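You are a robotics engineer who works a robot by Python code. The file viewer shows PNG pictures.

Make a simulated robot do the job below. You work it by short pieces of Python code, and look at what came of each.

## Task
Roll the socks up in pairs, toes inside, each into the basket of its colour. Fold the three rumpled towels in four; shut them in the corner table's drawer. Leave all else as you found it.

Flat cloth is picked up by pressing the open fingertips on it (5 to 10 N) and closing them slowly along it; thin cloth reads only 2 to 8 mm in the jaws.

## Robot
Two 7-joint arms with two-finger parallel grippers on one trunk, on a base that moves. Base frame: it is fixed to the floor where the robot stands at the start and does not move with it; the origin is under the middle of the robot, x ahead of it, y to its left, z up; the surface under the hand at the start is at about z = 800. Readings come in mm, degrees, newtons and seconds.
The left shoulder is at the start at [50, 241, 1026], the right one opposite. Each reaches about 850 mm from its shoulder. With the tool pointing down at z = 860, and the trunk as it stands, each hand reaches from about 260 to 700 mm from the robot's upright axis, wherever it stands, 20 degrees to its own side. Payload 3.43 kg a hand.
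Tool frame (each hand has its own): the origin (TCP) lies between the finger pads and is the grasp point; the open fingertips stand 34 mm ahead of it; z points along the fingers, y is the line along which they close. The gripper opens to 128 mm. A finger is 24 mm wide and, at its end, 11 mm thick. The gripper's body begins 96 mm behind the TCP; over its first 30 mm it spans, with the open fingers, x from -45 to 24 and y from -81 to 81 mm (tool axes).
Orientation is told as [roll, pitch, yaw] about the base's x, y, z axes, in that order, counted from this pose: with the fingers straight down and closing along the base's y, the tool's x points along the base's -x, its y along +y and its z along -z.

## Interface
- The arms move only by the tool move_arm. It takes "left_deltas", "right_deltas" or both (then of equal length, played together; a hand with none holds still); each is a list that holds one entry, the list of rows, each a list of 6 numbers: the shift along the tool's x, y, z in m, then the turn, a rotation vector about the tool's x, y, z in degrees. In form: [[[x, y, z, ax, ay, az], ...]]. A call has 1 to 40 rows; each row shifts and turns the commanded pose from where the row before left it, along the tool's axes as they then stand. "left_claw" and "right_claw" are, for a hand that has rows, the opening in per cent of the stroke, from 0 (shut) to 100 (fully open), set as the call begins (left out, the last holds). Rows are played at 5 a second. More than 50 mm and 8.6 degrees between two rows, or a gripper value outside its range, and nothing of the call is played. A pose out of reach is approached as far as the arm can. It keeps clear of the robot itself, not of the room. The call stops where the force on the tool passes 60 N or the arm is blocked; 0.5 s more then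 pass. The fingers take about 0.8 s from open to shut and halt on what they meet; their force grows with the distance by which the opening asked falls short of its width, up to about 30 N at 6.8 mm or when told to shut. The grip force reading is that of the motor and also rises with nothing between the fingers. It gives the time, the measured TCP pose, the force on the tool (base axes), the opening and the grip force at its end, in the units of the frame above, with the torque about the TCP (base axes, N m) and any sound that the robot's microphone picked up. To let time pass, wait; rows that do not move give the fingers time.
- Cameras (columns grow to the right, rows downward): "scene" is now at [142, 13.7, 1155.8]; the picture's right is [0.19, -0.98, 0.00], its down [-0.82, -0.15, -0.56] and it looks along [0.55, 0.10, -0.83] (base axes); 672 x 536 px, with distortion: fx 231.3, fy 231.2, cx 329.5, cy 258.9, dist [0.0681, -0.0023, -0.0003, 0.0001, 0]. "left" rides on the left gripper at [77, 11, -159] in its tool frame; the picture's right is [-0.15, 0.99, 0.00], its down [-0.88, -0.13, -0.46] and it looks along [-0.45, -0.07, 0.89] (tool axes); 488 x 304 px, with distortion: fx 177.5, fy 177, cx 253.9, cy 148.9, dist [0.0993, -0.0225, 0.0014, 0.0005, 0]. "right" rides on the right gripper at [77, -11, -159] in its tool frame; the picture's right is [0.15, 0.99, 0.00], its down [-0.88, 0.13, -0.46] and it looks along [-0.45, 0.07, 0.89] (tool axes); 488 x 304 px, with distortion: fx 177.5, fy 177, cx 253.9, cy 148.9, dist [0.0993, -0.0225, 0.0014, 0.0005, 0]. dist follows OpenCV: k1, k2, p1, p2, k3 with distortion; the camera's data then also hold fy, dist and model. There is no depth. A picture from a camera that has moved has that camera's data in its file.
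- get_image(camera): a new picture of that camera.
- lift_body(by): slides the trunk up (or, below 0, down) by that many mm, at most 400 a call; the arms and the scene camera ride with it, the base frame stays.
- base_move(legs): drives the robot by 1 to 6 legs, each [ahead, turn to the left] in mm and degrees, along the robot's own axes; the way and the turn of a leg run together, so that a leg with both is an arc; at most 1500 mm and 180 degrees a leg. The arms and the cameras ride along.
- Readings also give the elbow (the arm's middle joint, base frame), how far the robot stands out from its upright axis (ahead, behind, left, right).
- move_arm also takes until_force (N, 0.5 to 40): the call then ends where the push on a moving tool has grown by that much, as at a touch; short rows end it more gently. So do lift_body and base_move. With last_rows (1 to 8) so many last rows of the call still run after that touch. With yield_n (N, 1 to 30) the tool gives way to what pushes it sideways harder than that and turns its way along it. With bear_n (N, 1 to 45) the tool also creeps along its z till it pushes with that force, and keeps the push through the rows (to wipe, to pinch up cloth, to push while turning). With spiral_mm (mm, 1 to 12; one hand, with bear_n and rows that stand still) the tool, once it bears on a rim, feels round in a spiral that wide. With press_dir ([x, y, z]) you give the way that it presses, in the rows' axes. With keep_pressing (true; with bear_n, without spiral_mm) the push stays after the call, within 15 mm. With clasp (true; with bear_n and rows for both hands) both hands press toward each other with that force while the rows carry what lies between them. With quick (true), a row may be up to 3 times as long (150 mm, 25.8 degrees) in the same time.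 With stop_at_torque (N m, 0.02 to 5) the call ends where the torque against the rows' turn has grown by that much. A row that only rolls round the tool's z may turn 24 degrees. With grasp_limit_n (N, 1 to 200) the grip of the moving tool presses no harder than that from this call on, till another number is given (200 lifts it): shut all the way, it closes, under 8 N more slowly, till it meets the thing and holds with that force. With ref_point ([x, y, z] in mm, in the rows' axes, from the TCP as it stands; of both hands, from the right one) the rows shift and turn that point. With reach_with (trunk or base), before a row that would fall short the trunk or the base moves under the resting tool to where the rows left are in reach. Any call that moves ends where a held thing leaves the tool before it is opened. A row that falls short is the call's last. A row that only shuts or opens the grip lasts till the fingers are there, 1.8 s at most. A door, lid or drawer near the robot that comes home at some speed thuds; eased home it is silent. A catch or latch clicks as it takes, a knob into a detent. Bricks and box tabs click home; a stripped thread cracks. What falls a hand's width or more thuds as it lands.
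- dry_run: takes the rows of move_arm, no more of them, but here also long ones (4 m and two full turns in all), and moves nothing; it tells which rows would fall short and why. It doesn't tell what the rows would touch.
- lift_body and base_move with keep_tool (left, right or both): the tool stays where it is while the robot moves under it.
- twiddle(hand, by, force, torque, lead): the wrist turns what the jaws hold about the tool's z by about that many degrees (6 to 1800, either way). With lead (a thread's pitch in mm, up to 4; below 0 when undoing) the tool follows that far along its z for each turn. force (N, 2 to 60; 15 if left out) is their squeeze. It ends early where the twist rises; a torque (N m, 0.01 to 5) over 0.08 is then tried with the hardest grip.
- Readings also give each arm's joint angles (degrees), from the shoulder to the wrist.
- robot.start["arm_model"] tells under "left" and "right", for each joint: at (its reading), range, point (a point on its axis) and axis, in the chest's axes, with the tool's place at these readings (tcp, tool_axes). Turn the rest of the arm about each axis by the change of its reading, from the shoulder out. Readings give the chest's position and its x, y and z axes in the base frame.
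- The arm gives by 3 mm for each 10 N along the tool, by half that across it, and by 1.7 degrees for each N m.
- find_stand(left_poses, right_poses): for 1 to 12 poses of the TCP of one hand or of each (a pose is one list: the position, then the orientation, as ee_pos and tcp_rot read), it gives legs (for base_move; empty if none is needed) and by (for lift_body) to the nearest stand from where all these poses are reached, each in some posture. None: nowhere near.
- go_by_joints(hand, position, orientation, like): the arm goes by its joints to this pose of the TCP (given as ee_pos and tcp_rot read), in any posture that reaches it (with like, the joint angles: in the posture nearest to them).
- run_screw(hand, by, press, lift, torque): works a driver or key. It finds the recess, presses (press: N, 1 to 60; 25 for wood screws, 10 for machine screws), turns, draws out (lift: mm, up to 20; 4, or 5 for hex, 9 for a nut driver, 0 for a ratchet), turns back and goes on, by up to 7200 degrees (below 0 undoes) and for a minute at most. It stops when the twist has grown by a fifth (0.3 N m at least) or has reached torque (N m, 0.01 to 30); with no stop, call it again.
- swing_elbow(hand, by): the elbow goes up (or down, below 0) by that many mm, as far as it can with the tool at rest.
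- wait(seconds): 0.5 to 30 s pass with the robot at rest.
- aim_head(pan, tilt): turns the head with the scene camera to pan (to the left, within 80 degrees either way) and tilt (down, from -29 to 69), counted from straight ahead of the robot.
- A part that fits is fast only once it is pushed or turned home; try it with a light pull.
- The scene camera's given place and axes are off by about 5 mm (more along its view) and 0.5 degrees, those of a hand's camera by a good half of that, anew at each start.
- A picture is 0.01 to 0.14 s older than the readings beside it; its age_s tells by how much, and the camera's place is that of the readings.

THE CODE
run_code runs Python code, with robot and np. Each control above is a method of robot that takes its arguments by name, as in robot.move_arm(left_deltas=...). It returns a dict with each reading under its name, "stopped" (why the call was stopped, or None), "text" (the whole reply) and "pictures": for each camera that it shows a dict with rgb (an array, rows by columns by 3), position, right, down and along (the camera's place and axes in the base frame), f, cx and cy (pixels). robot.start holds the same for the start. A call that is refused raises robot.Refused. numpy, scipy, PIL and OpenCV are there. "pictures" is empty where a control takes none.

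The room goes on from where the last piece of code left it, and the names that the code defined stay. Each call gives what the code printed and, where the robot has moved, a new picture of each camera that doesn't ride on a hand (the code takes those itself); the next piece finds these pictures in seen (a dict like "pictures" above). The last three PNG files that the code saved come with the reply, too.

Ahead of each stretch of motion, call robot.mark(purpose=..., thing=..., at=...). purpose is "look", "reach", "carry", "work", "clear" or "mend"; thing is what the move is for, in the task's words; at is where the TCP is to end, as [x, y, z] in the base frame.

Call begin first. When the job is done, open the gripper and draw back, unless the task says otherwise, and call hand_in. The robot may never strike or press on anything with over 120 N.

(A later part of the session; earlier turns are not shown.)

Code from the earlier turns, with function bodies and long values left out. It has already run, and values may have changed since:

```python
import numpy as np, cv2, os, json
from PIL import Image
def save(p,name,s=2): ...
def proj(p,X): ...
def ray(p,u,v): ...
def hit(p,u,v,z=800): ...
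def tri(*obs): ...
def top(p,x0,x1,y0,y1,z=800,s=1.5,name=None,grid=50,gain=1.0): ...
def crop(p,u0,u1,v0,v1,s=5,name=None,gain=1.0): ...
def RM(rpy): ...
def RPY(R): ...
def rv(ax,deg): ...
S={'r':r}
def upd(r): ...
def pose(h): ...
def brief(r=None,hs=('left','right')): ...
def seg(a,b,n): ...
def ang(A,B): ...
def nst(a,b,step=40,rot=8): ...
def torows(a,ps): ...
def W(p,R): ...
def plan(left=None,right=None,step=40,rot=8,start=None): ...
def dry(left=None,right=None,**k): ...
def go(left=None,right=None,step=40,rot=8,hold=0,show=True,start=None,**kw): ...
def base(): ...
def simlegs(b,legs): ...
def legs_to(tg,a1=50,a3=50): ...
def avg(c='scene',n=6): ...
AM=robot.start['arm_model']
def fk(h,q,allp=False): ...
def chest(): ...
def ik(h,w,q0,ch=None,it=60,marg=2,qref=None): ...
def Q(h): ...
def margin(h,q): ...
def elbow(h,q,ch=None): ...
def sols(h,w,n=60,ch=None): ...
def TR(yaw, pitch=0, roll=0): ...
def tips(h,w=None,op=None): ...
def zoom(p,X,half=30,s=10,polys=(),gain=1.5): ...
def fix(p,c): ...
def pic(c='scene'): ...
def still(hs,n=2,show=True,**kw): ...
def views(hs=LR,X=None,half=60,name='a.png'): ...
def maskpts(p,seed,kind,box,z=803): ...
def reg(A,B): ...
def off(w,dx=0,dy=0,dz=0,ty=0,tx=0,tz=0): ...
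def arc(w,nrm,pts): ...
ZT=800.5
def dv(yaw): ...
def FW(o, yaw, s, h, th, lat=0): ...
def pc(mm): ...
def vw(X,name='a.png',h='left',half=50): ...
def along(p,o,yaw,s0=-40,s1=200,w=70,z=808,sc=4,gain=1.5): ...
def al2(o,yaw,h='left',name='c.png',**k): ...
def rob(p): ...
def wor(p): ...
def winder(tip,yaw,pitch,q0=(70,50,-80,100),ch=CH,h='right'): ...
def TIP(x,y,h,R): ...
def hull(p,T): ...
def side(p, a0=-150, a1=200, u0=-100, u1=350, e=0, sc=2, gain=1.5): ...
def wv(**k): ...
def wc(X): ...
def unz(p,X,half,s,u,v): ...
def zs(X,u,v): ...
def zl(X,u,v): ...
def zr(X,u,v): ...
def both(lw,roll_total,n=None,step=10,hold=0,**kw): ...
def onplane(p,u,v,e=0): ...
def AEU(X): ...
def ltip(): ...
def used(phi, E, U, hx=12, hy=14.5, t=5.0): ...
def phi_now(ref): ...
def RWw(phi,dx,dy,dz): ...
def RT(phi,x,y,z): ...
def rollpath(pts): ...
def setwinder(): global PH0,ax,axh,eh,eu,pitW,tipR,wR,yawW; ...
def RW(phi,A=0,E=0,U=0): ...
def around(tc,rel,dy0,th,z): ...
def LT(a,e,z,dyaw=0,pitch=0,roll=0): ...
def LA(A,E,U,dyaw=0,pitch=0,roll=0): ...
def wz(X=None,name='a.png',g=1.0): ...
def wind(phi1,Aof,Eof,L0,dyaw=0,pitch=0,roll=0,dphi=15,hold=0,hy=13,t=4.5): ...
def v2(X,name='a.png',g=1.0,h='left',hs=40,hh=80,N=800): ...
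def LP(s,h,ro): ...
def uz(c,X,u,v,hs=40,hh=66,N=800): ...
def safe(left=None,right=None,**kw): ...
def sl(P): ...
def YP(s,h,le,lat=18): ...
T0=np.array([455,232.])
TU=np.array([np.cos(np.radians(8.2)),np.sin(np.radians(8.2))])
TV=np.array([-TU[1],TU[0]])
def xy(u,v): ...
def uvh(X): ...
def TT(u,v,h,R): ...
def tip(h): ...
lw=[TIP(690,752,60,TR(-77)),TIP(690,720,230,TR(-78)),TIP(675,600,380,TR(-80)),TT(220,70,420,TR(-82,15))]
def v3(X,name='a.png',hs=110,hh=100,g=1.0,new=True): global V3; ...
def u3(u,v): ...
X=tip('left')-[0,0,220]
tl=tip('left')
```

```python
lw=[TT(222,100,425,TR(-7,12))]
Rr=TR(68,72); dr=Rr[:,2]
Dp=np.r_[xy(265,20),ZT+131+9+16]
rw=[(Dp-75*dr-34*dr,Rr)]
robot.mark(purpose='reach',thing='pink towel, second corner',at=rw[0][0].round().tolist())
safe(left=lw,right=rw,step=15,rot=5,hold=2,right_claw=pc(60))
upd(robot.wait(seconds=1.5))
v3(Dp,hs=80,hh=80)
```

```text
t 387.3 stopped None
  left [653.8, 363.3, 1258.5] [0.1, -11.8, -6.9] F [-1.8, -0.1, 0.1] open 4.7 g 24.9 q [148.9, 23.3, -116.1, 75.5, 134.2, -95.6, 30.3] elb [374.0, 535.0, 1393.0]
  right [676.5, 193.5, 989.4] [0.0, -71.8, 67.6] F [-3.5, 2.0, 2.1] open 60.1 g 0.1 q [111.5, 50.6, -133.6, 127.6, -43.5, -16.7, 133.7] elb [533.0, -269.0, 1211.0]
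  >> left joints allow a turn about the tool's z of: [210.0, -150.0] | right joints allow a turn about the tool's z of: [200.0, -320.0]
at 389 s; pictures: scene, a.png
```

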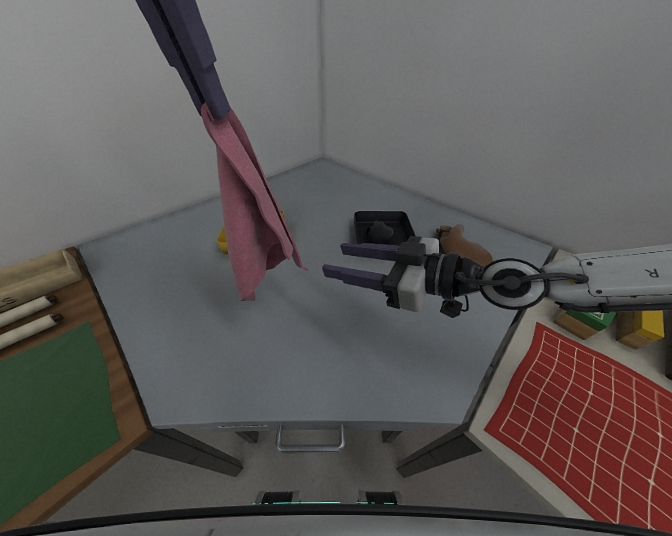

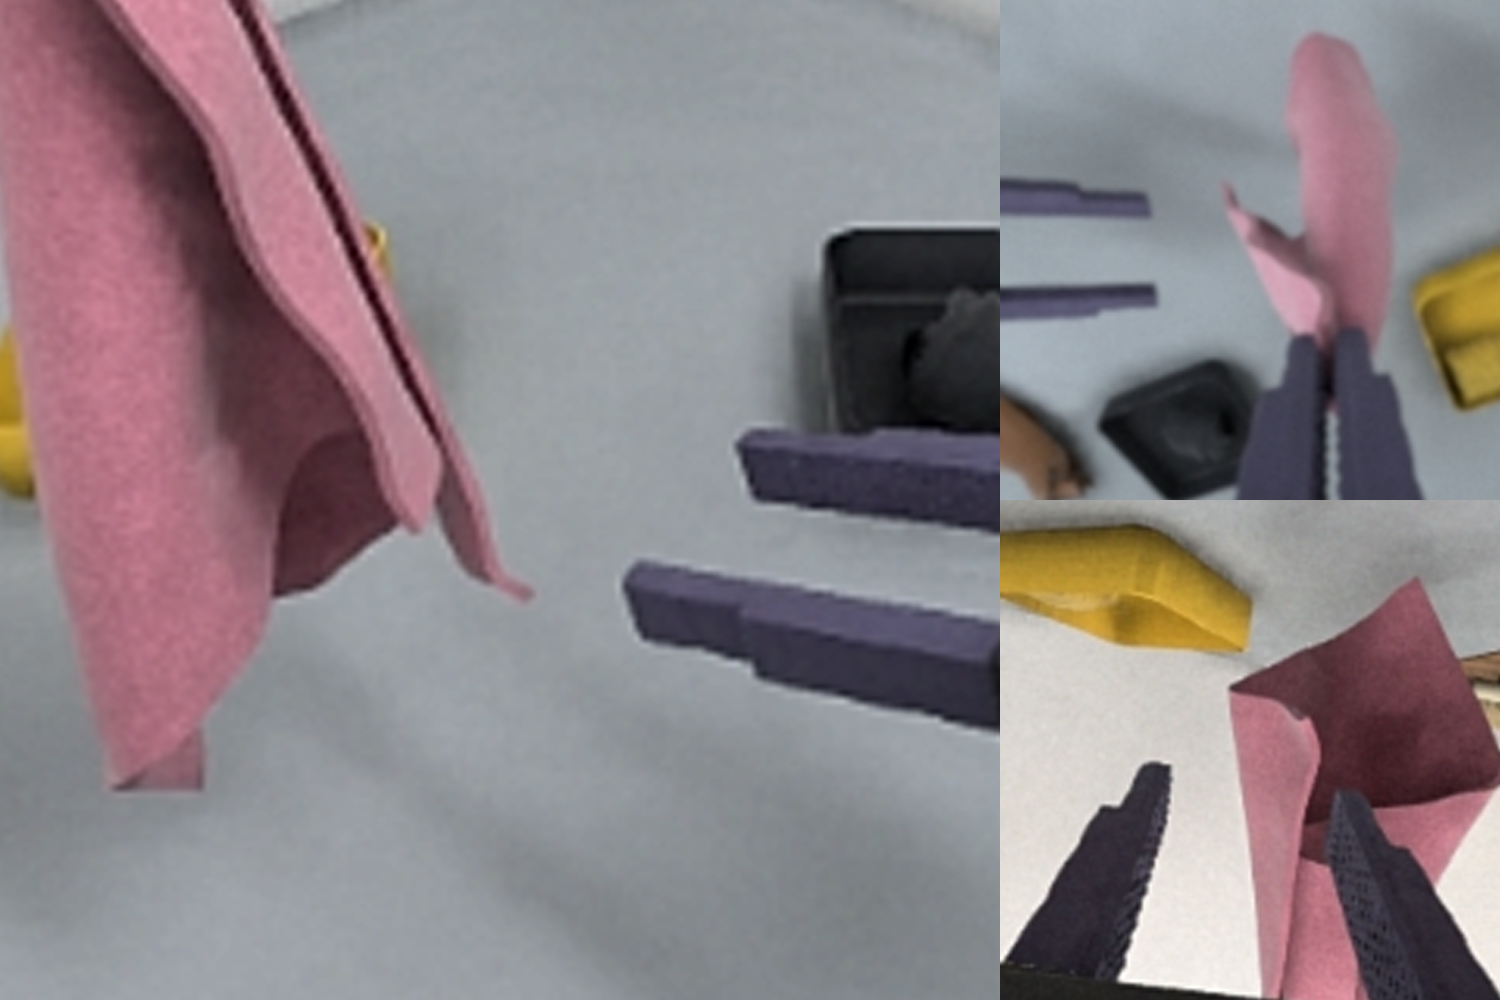

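```python
tl=tip('left'); print('grip',uvh(tl),'right tips',uvh(tip('right')))
for nm,o in {'D':[(533,597),(1307,716)],'B':[(417,532),(1226,184)],'Bb':[(417,532),(1333,866)]}.items():
    a,e=tri(*[u3(*x) for x in o]); print(nm,uvh(a),e,round(np.linalg.norm(a-tl)))
Dx,_=tri(u3(533,597),u3(1307,716))
q=S['right']; im=zoom(q,Dx,40,12,gain=1.6)
im2=zoom(S['scene'],Dx+[0,0,20],30,16,gain=1.8)
Image.fromarray(np.hstack([im2,im])).save('a.png')
pR,RR=pose('right'); print('D in tool',(RR.T@(Dx-pR)).round(1))
```

```text
grip [222.2  99.7 424.9] right tips [229.8 -41.9 178.4]
D [235.5   9.6 138.8] [1.1, 1.1] 300
B [202.5  37.6 201.6] [1.9, 1.9] 233
Bb [213.7  35.1 201.3] [6.9, 6.9] 233
D in tool [22.8 21.3 91.3]
at 389 s; pictures: a.png
```

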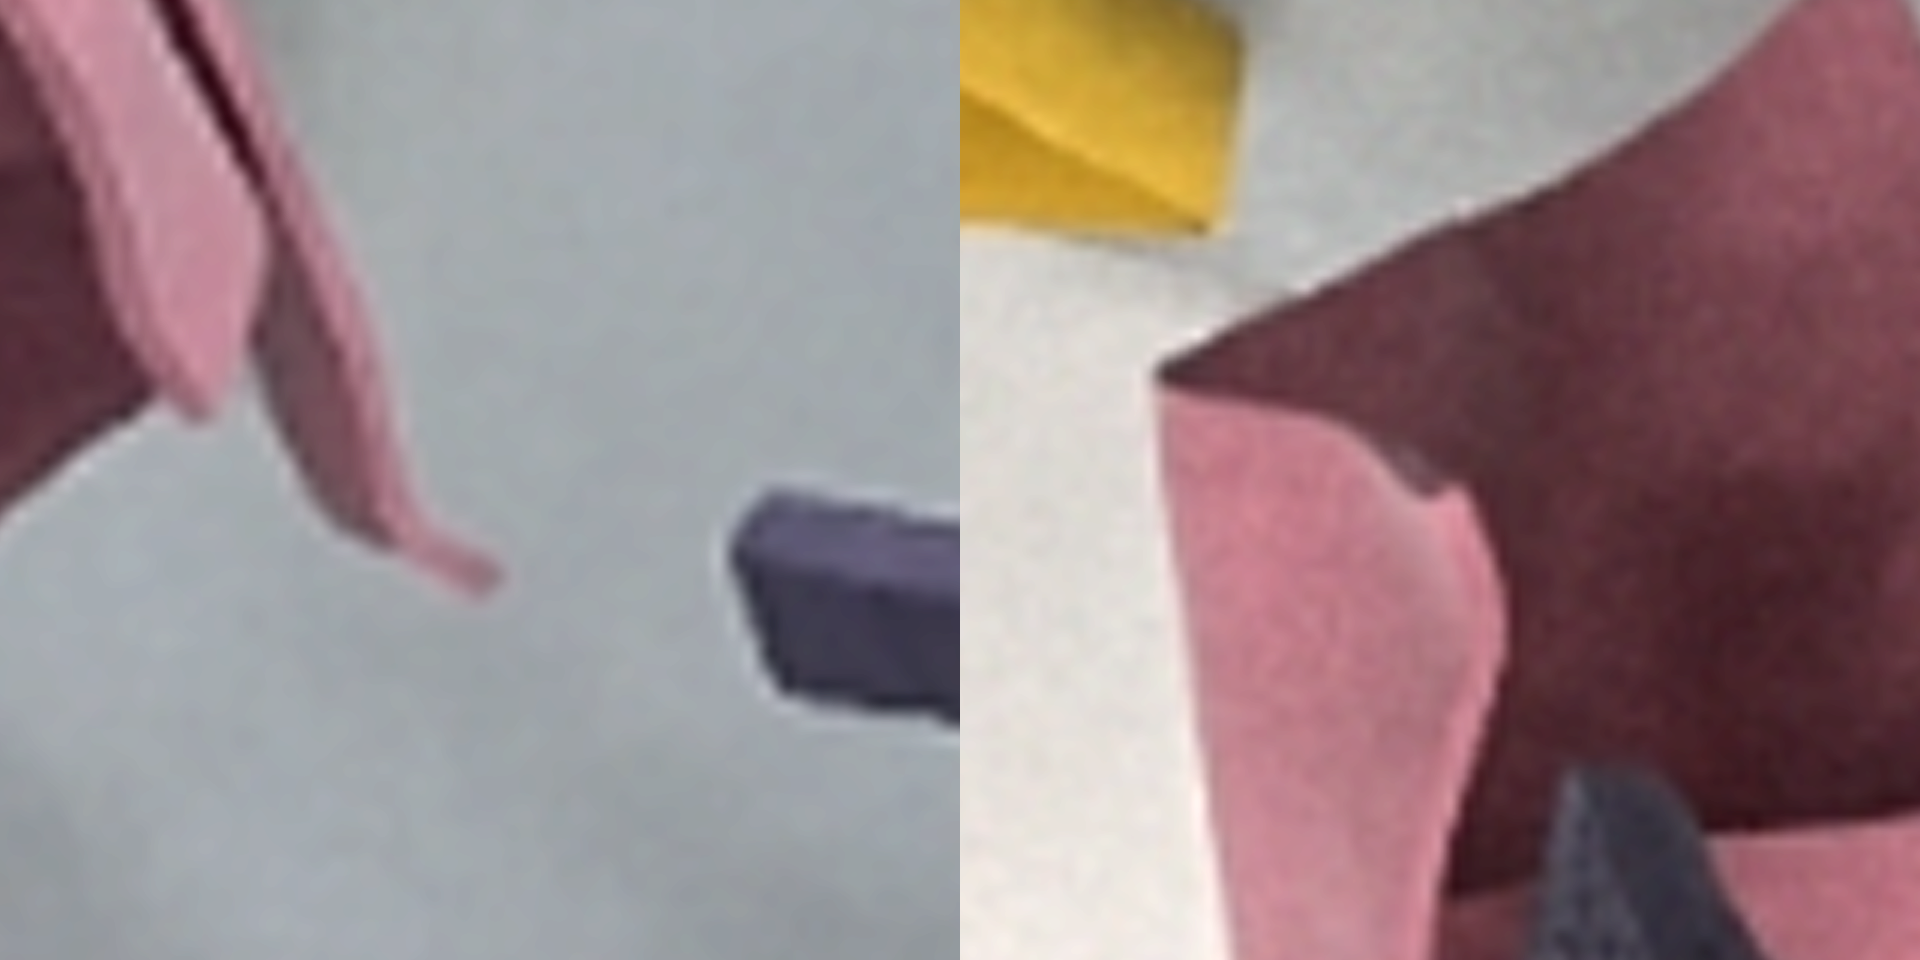

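```python
w0=pose('right')
go(right=[off(w0,tx=7,ty=14,tz=35),off(w0,tx=8,ty=15,tz=85)],step=15,right_claw=pc(54),hold=1,show=False)
v3(tip('right'),hs=60,hh=60,name='b.png')
still(['right'],3,right_claw=0,grasp_limit_n=200)
v3(tip('right'),hs=60,hh=60)
```

```text
t 392.5 stopped None
  right [691.6, 271.9, 955.2] [0.0, -71.8, 67.8] F [-3.4, 2.6, 2.8] open 3.1 g 30.3 q [101.2, 33.8, -127.5, 116.9, -35.0, -24.3, 128.7] elb [587.0, -189.0, 1189.0]
  >> right joints allow a turn about the tool's z of: [200.0, -330.0]
at 393 s; pictures: scene, b.png, a.png
```

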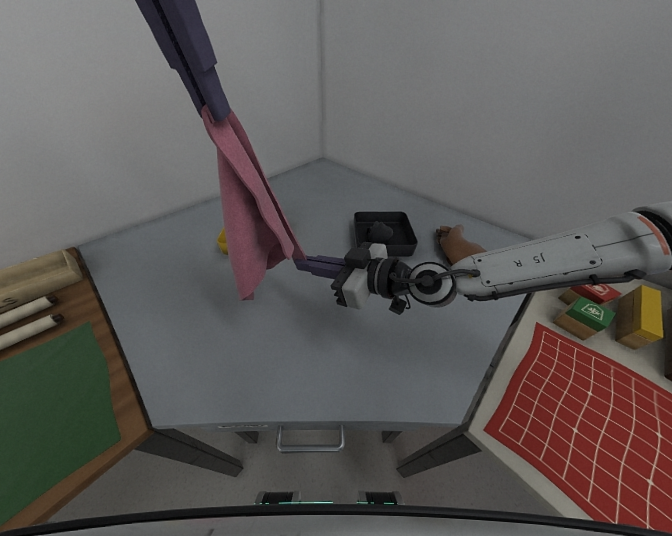

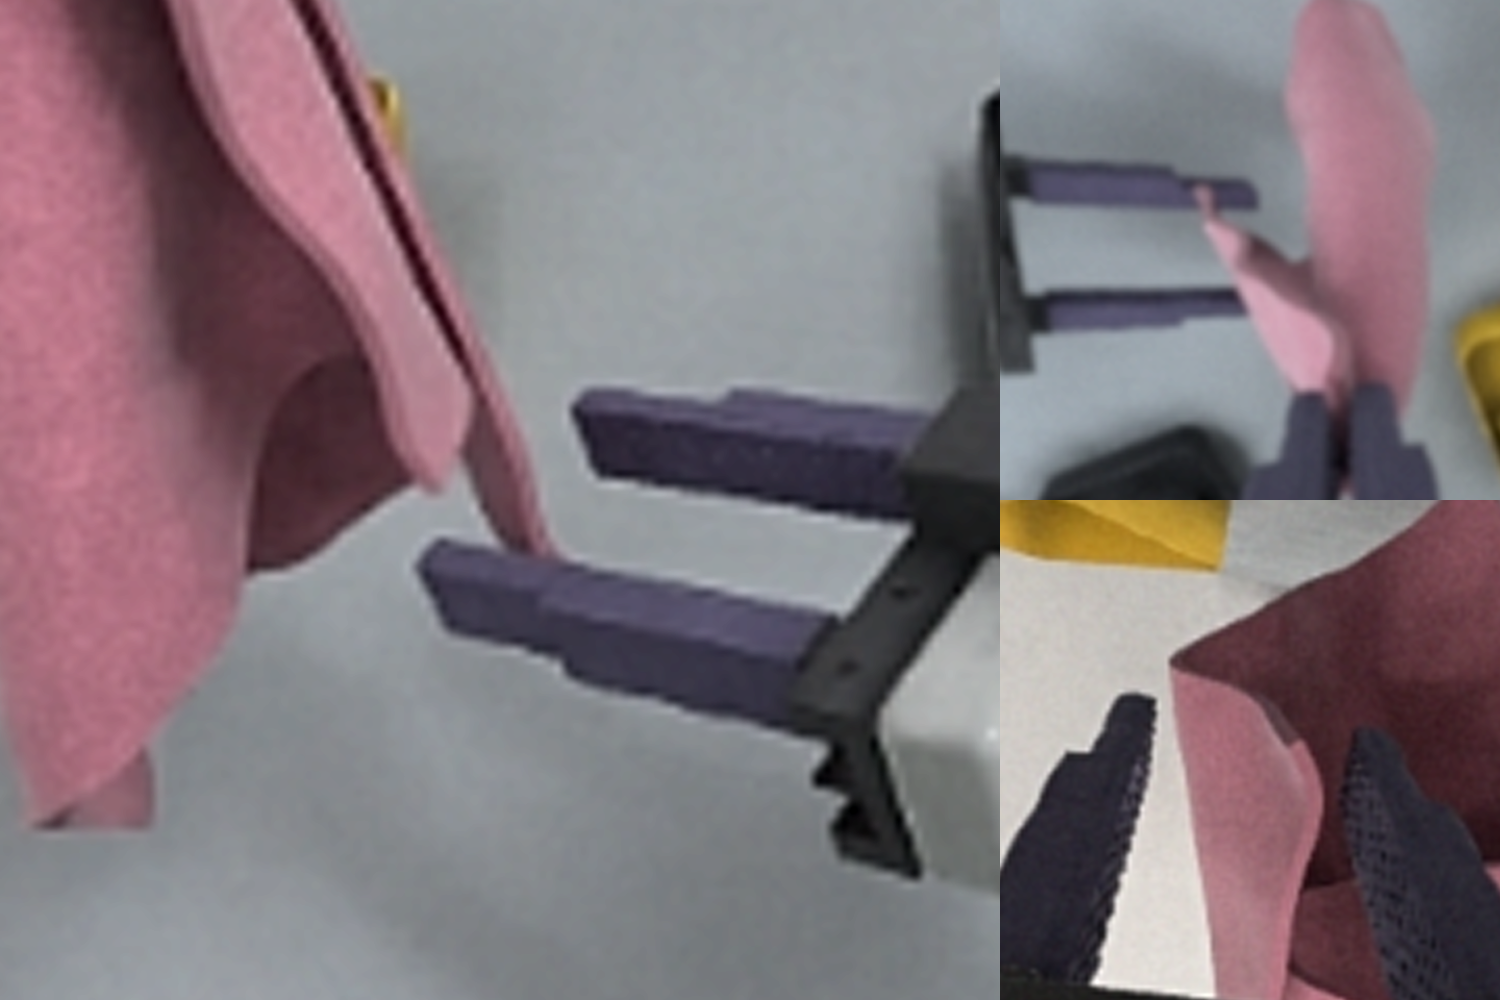

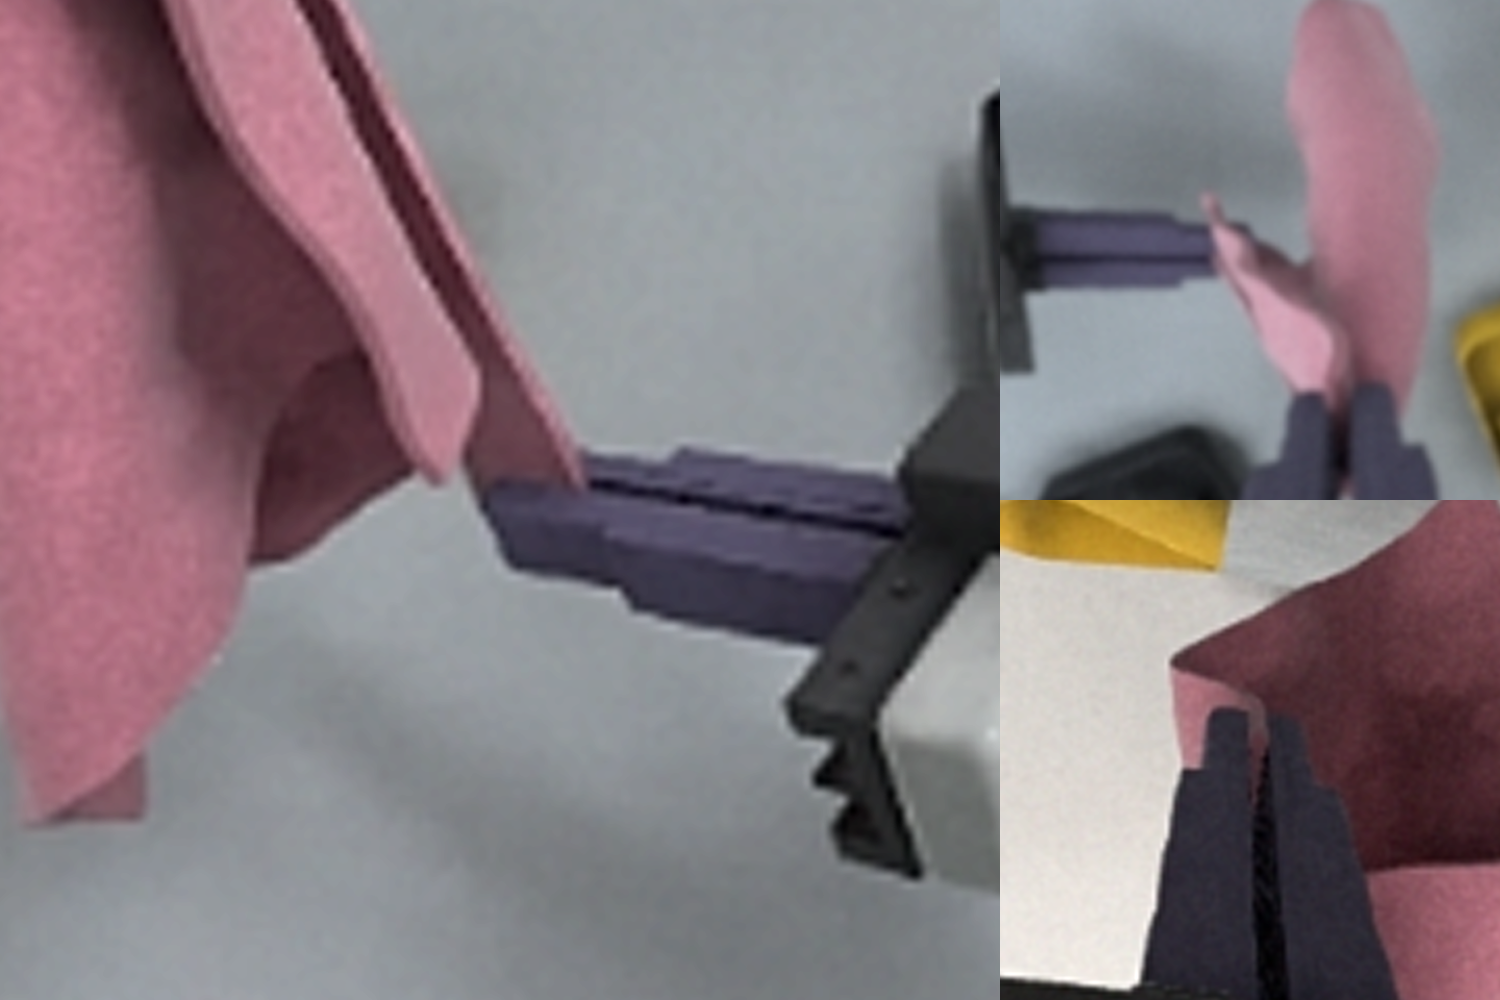

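```python
VC=-30
def HL(u,h,d,lean=0,pit=6,vc=None): return TT(u,(VC if vc is None else vc)+d/2,h,TR(-81.8,pit,lean))     # lean>0: tips away from the robot
def HR(u,h,d,lean=0,pit=6,vc=None): return TT(u,(VC if vc is None else vc)-d/2,h,TR(98.2,pit,-lean))
lw=[TT(235,105,385,TR(-45,10)),HL(250,335,272)]
rw=[TT(250,-90,220,TR(85,45)),HR(250,335,272)]
robot.mark(purpose='work',thing='pink towel: spread it by two corners',at=lw[-1][0].round().tolist())
safe(left=lw,right=rw,step=22,rot=6,hold=3)
upd(robot.wait(seconds=1))
v3(np.r_[xy(250,VC),1020],hs=150,hh=150)
```

```text
t 396.3 stopped None
  left [686.3, 376.2, 1169.2] [-0.2, -5.9, -81.6] F [-1.1, -1.2, 0.1] open 4.7 g 24.5 q [128.6, 26.2, -105.1, 71.8, 126.1, -99.5, -44.2] elb [441.0, 558.0, 1324.0]
  right [726.3, 99.6, 1169.6] [-0.1, -6.1, 98.3] F [-1.0, 0.0, -0.2] open 2.8 g 30.2 q [139.7, 20.4, -125.2, 71.8, -38.5, 90.5, 128.6] elb [515.0, -133.0, 1367.0]
  >> left joints allow a turn about the tool's z of: [130.0, -230.0] | right joints allow a turn about the tool's z of: [50.0, -310.0]
at 398 s; pictures: scene, a.png
```

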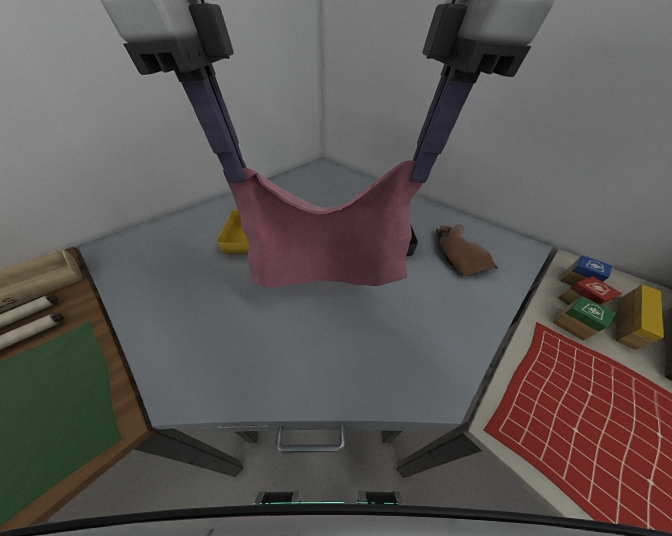

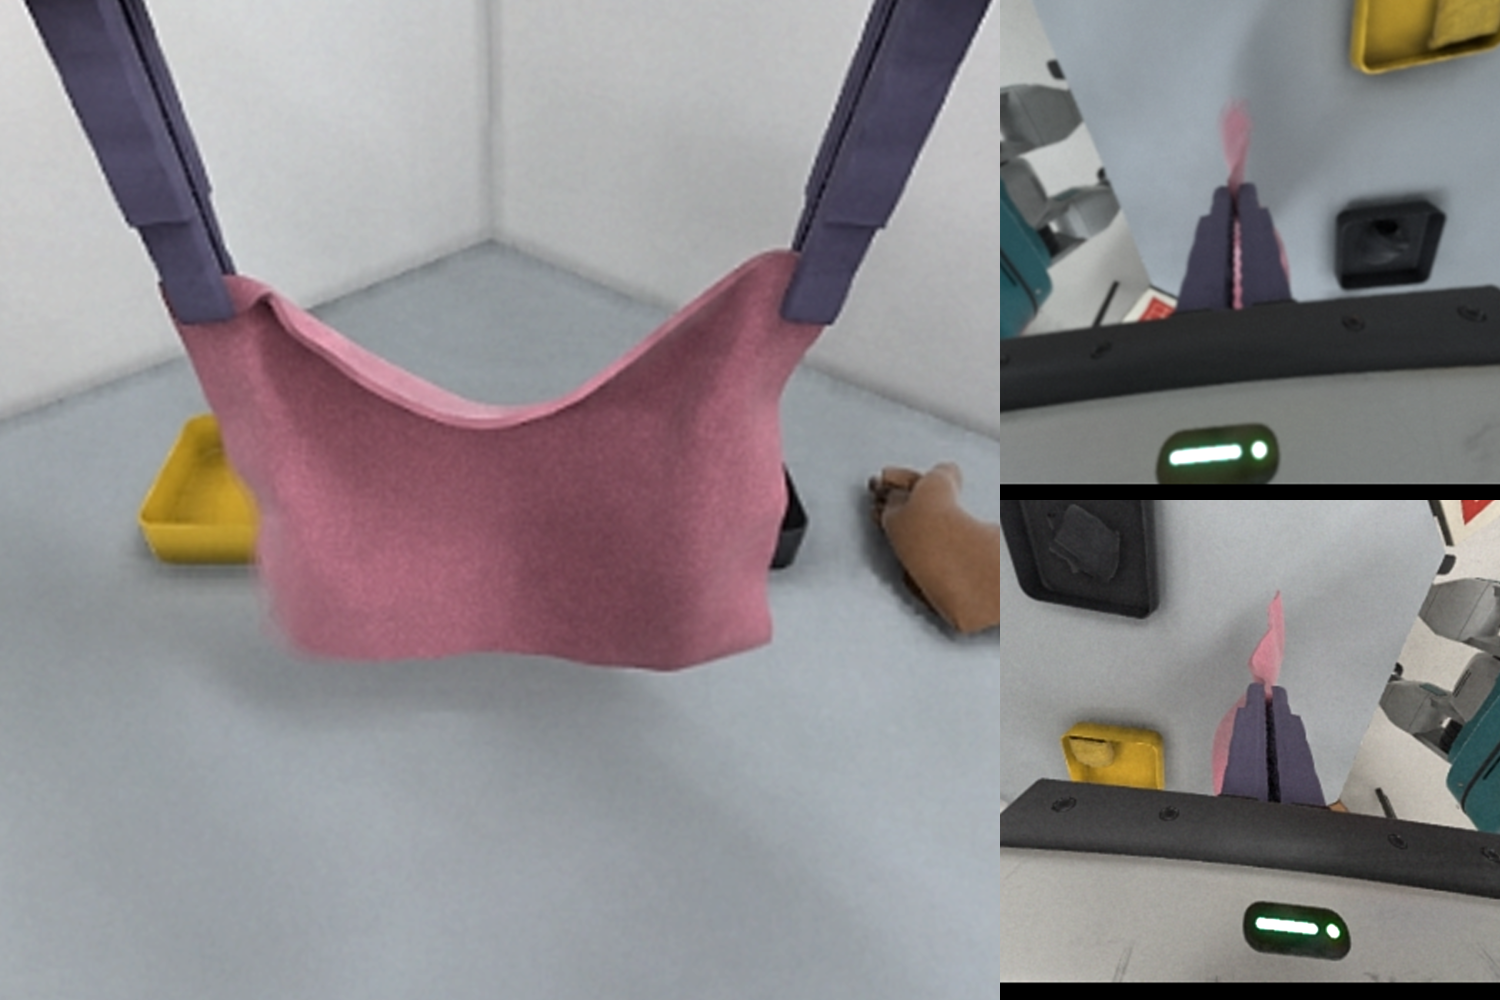

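```python
def onu(o,u):
    p,a,b=o; dd=ray(p,a,b); t=(u-(p['position'][:2]-T0)@TU)/(dd[:2]@TU); return uvh(p['position']+t*dd)
for uv in[(295,655),(772,642),(670,670),(490,420),(235,277),(795,255),(205,322),(808,322),(165,288)]: print(uv,onu(u3(*uv),250))
print(uvh(tri(u3(772,642),u3(1277,592))[0]),uvh(tri(u3(290,655),u3(1237,100))[0]))
print(uvh(tip('left')),uvh(tip('right')))
```

```text
(295, 655) [250. 113.  85.]
(772, 642) [ 250.  -208.4   99.7]
(670, 670) [ 250.  -145.3   69.4]
(490, 420) [250.  -23.7 272.7]
(235, 277) [250.   87.  344.5]
(795, 255) [ 250.  -156.6  354.2]
(205, 322) [250.  106.1 323.6]
(808, 322) [ 250.  -170.7  324.1]
(165, 288) [250.  118.9 339. ]
[ 242.7 -202.3  109.8] [257.5 122.1  74.3]
[249.4 106.3 335. ] [ 249.7 -166.2  335.1]
at 398 s; pictures: none, as the robot has not moved
```

```python
print(AM['left']['range'])
D_=300
path=[(170,300,0),(105,255,0),(110,232,0),(165,205,0),(235,160,0),(290,108,0)]
endp=[(250,85,8),(195,45,18),(165,22,25)]
print(robot.dry_run(**plan([HL(u,h,D_,l) for u,h,l in path+endp],[HR(u,h,D_,l) for u,h,l in path+endp],step=70))['text'])
safe(left=[HL(u,h,D_,l) for u,h,l in path[:2]],right=[HR(u,h,D_,l) for u,h,l in path[:2]],step=18,hold=4)
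v3(np.r_[xy(120,VC),930],hs=190,hh=150)
```

```text
[[-66.0, 170.0], [-23.0, 147.0], [-147.0, 147.0], [2.0, 144.0], [-164.0, 164.0], [-115.0, 115.0], [-172.0, 172.0]]
every row is in reach
t 402.3 stopped None
  left [541.5, 369.5, 1088.8] [-0.1, -5.8, -81.9] F [-0.8, -0.7, 0.2] open 4.7 g 24.8 q [134.3, 46.3, -106.5, 117.1, 126.3, -86.4, -23.3] elb [368.0, 640.0, 1303.0]
  right [585.7, 65.3, 1089.2] [-0.1, -6.1, 98.2] F [0.1, -0.1, -0.4] open 2.8 g 30.3 q [149.6, 39.3, -124.6, 117.0, -44.4, 75.5, 149.5] elb [465.0, -232.0, 1358.0]
  >> left joints allow a turn about the tool's z of: [160.0, -220.0] | right joints allow a turn about the tool's z of: [40.0, -340.0]
at 403 s; pictures: scene, a.png
```

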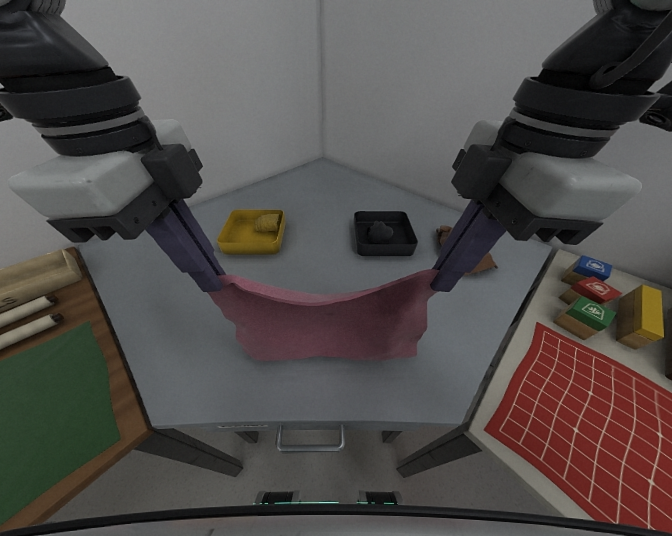

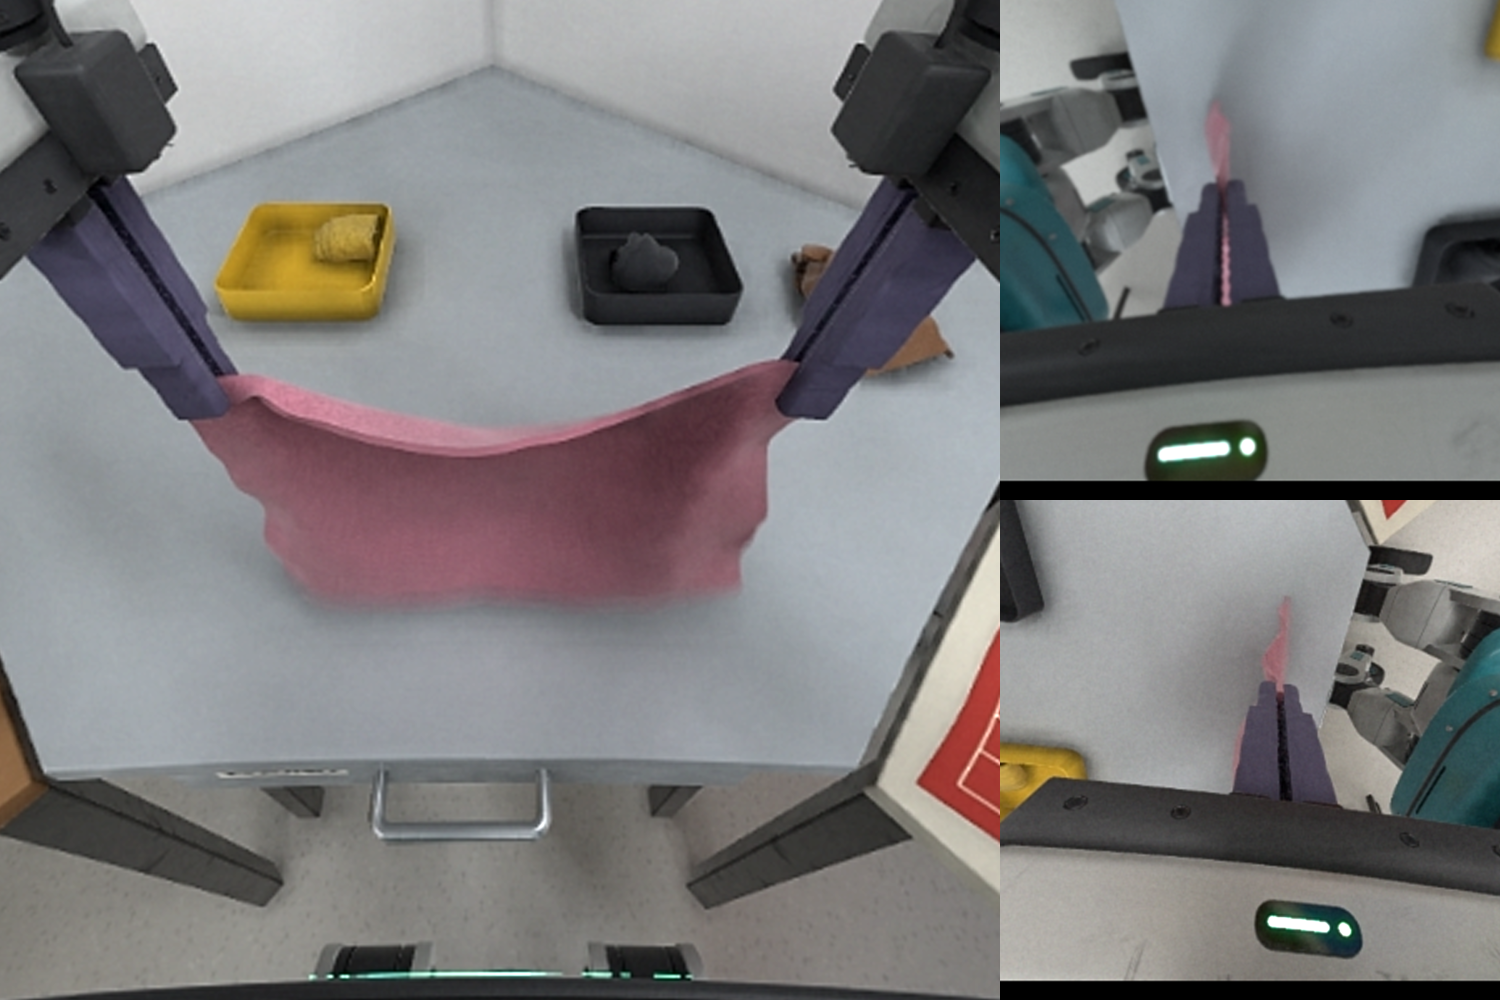

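```python
D_=308
path=[(128,238,0),(178,208,0),(240,162,0),(295,110,0)]
robot.mark(purpose='work',thing='pink towel: lay it flat and fold it in half',at=HL(165,22,D_,25)[0].round().tolist())
safe(left=[HL(u,h,D_,l) for u,h,l in path],right=[HR(u,h,D_,l) for u,h,l in path],step=16,hold=1)
def ttop(p,u0,u1,v0,v1,h=2,s=2.0,grid=50,gain=1.6,name=None):
    H=int((u1-u0)*s);Wd=int((v1-v0)*s); U,V=np.meshgrid(u1-np.arange(H)/s,v1-np.arange(Wd)/s,indexing='ij')
    Pw=np.dstack([T0[0]+U*TU[0]+V*TV[0],T0[1]+U*TU[1]+V*TV[1],np.full_like(U,ZT+h)]); uv=proj(p,Pw).astype(np.float32)
    uv[((Pw-p['position'])@p['along'])<20]=-10
    im=cv2.remap(np.ascontiguousarray(p['rgb']),uv[...,0],uv[...,1],cv2.INTER_CUBIC); im=np.clip(im.astype(float)*gain,0,255).astype(np.uint8); ov=im.copy()
    us=range(int(np.ceil(u0/grid))*grid,int(u1)+1,grid); vs=range(int(np.ceil(v0/grid))*grid,int(v1)+1,grid)
    for u in us: cv2.line(ov,(0,round((u1-u)*s)),(Wd,round((u1-u)*s)),(0,255,255),1)
    for v in vs: cv2.line(ov,(round((v1-v)*s),0),(round((v1-v)*s),H),(0,255,255),1)
    im=cv2.addWeighted(ov,.25,im,.75,0)
    for u in us: cv2.putText(im,str(u),(2,round((u1-u)*s)-2),0,.45,(255,255,255),1)
    for v in vs: cv2.putText(im,str(v),(round((v1-v)*s)+2,13),0,.45,(255,255,255),1)
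    if name: Image.fromarray(im).save(name)
    return im
def look3(u0,u1,v0,v1,s=2.2,h=2,name='a.png',w=200):
    for cc in('scene','left','right'): S[cc]=avg(cc,3)
    S['p']=S['scene']; a=ttop(S['scene'],u0,u1,v0,v1,h,s)
    b=np.hstack([ttop(S['left'],u0,u1,(v0+v1)/2,v1,h,s,gain=1.4),ttop(S['right'],u0,u1,v0,(v0+v1)/2,h,s,gain=1.5)]); n=min(a.shape[1],b.shape[1])
    Image.fromarray(np.vstack([a[:,:n],b[:,:n]])).save(name)
look3(60,340,-280,220)
```

```text
t 407.0 stopped None
  left [729.5, 400.2, 945.5] [0.5, -6.1, -81.8] F [-0.3, -1.5, 0.0] open 4.7 g 24.2 q [108.5, 30.5, -113.6, 80.2, 112.5, -74.8, -46.3] elb [475.0, 586.0, 1229.0]
  right [772.6, 88.0, 944.3] [0.2, -5.6, 98.2] F [0.2, -0.8, -1.0] open 2.8 g 30.4 q [116.0, 24.9, -126.8, 79.8, -56.3, 68.1, 130.9] elb [581.0, -146.0, 1264.0]
  >> left joints allow a turn about the tool's z of: [120.0, -230.0] | right joints allow a turn about the tool's z of: [50.0, -310.0]
at 407 s; pictures: scene, a.png
```

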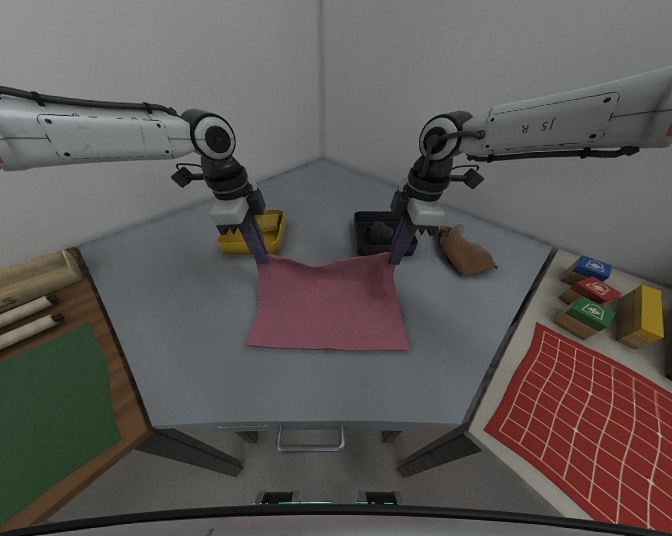

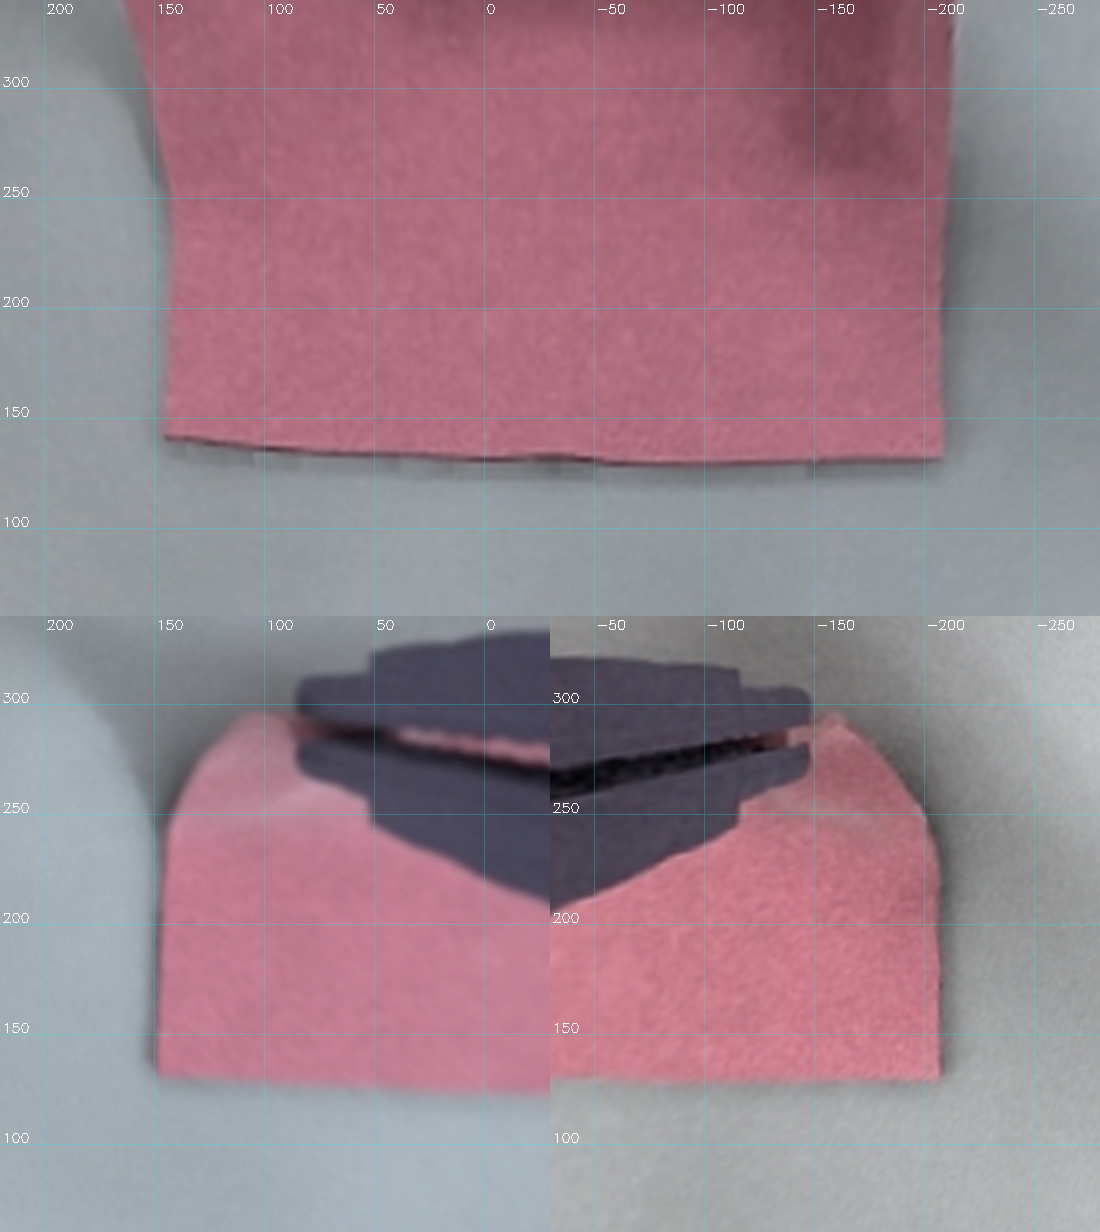

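```python
def HLx(u,v,h,lean=0,pit=6): return TT(u,v,h,TR(-81.8,pit,lean))
def HRx(u,v,h,lean=0,pit=6): return TT(u,v,h,TR(98.2,pit,-lean))
lw=[HLx(255,127,98,8),HLx(205,129,68,20),HLx(172,130,35,28),HLx(166,130,20,30,3)]
rw=[HRx(252,-187,98,8),HRx(200,-189,68,20),HRx(165,-190,35,28),HRx(159,-190,20,30,3)]
safe(left=lw,right=rw,step=[16,16,13,9],hold=1)
look3(60,340,-280,220); Image.fromarray(zoom(S['scene'],np.r_[xy(190,-30),810],110,6,gain=1.7)[300:1000]).save('b.png')
```

```text
t 411.2 stopped None
  left [584.0, 383.9, 850.6] [29.8, -3.2, -81.8] F [-2.3, -2.1, 2.4] open 4.7 g 24.1 q [102.1, 45.3, -126.4, 138.7, 41.6, -68.2, 17.9] elb [427.0, 647.0, 1184.0]
  right [623.4, 62.4, 850.0] [-30.0, -3.3, 98.3] F [-0.4, 0.7, 2.1] open 2.8 g 29.4 q [50.8, 49.1, -73.5, 139.6, -146.7, 92.5, 172.3] elb [505.0, -264.0, 1015.0]
  >> left joints allow a turn about the tool's z of: [210.0, -250.0] | right joints allow a turn about the tool's z of: [30.0, -360.0]
at 411 s; pictures: scene, a.png, b.png
```

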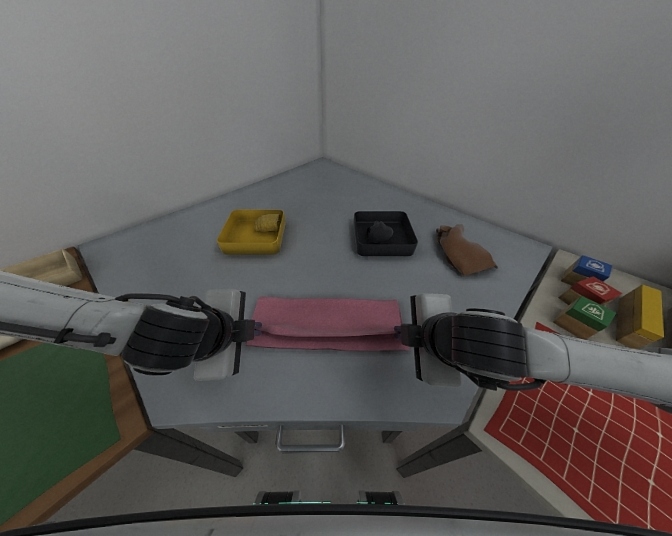

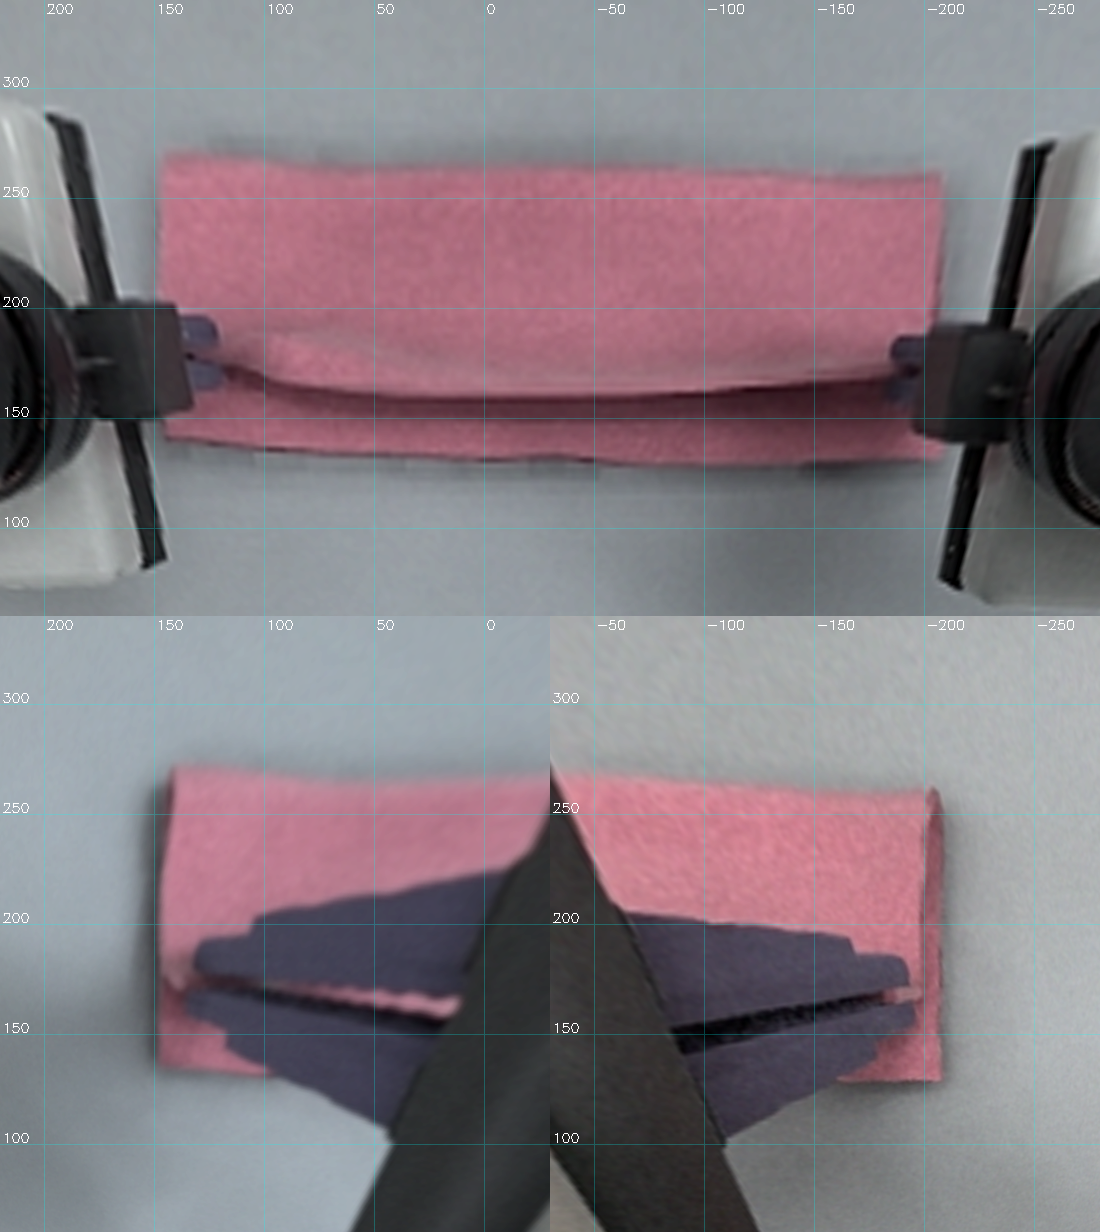

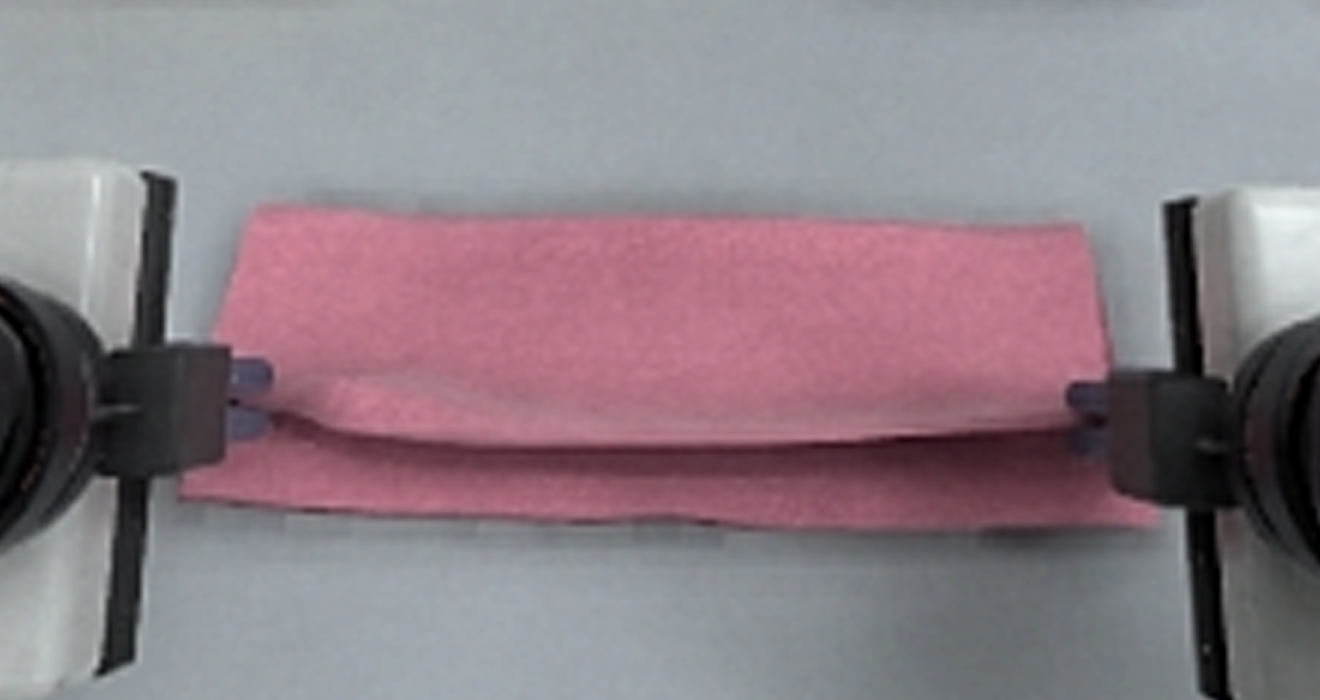

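```python
robot.mark(purpose='clear',thing='pink towel, folded in half',at=HLx(150,180,70,15)[0].round().tolist())
go(left=[HLx(164,130,20,30,3)],right=[HRx(157,-190,20,30,3)],left_claw=pc(26),right_claw=pc(26),grasp_limit_n=200,hold=2,show=False)
go(left=[HLx(160,150,21,30,3),HLx(155,170,28,28,3),HLx(175,180,70,10,0)],right=[HRx(153,-210,21,30,3),HRx(150,-230,28,28,3),HRx(190,-255,90,8,0)],step=[9,12,22])
look3(60,340,-280,220)
```

```text
t 414.4 stopped None
  left [595.8, 433.4, 903.4] [10.2, 0.0, -81.9] F [-1.2, -1.1, 0.3] open 25.4 g 0.0 q [109.8, 52.7, -115.6, 123.9, 84.7, -71.8, -19.5] elb [390.0, 668.0, 1209.0]
  right [673.4, 6.6, 923.8] [-8.0, 0.1, 97.9] F [-0.5, 0.4, -0.6] open 26.0 g 0.0 q [67.1, 50.3, -60.9, 118.7, -105.1, 102.8, 152.1] elb [533.0, -266.0, 1075.0]
  >> left joints allow a turn about the tool's z of: [150.0, -190.0] | right joints allow a turn about the tool's z of: [20.0, -320.0]
at 414 s; pictures: scene, a.png
```

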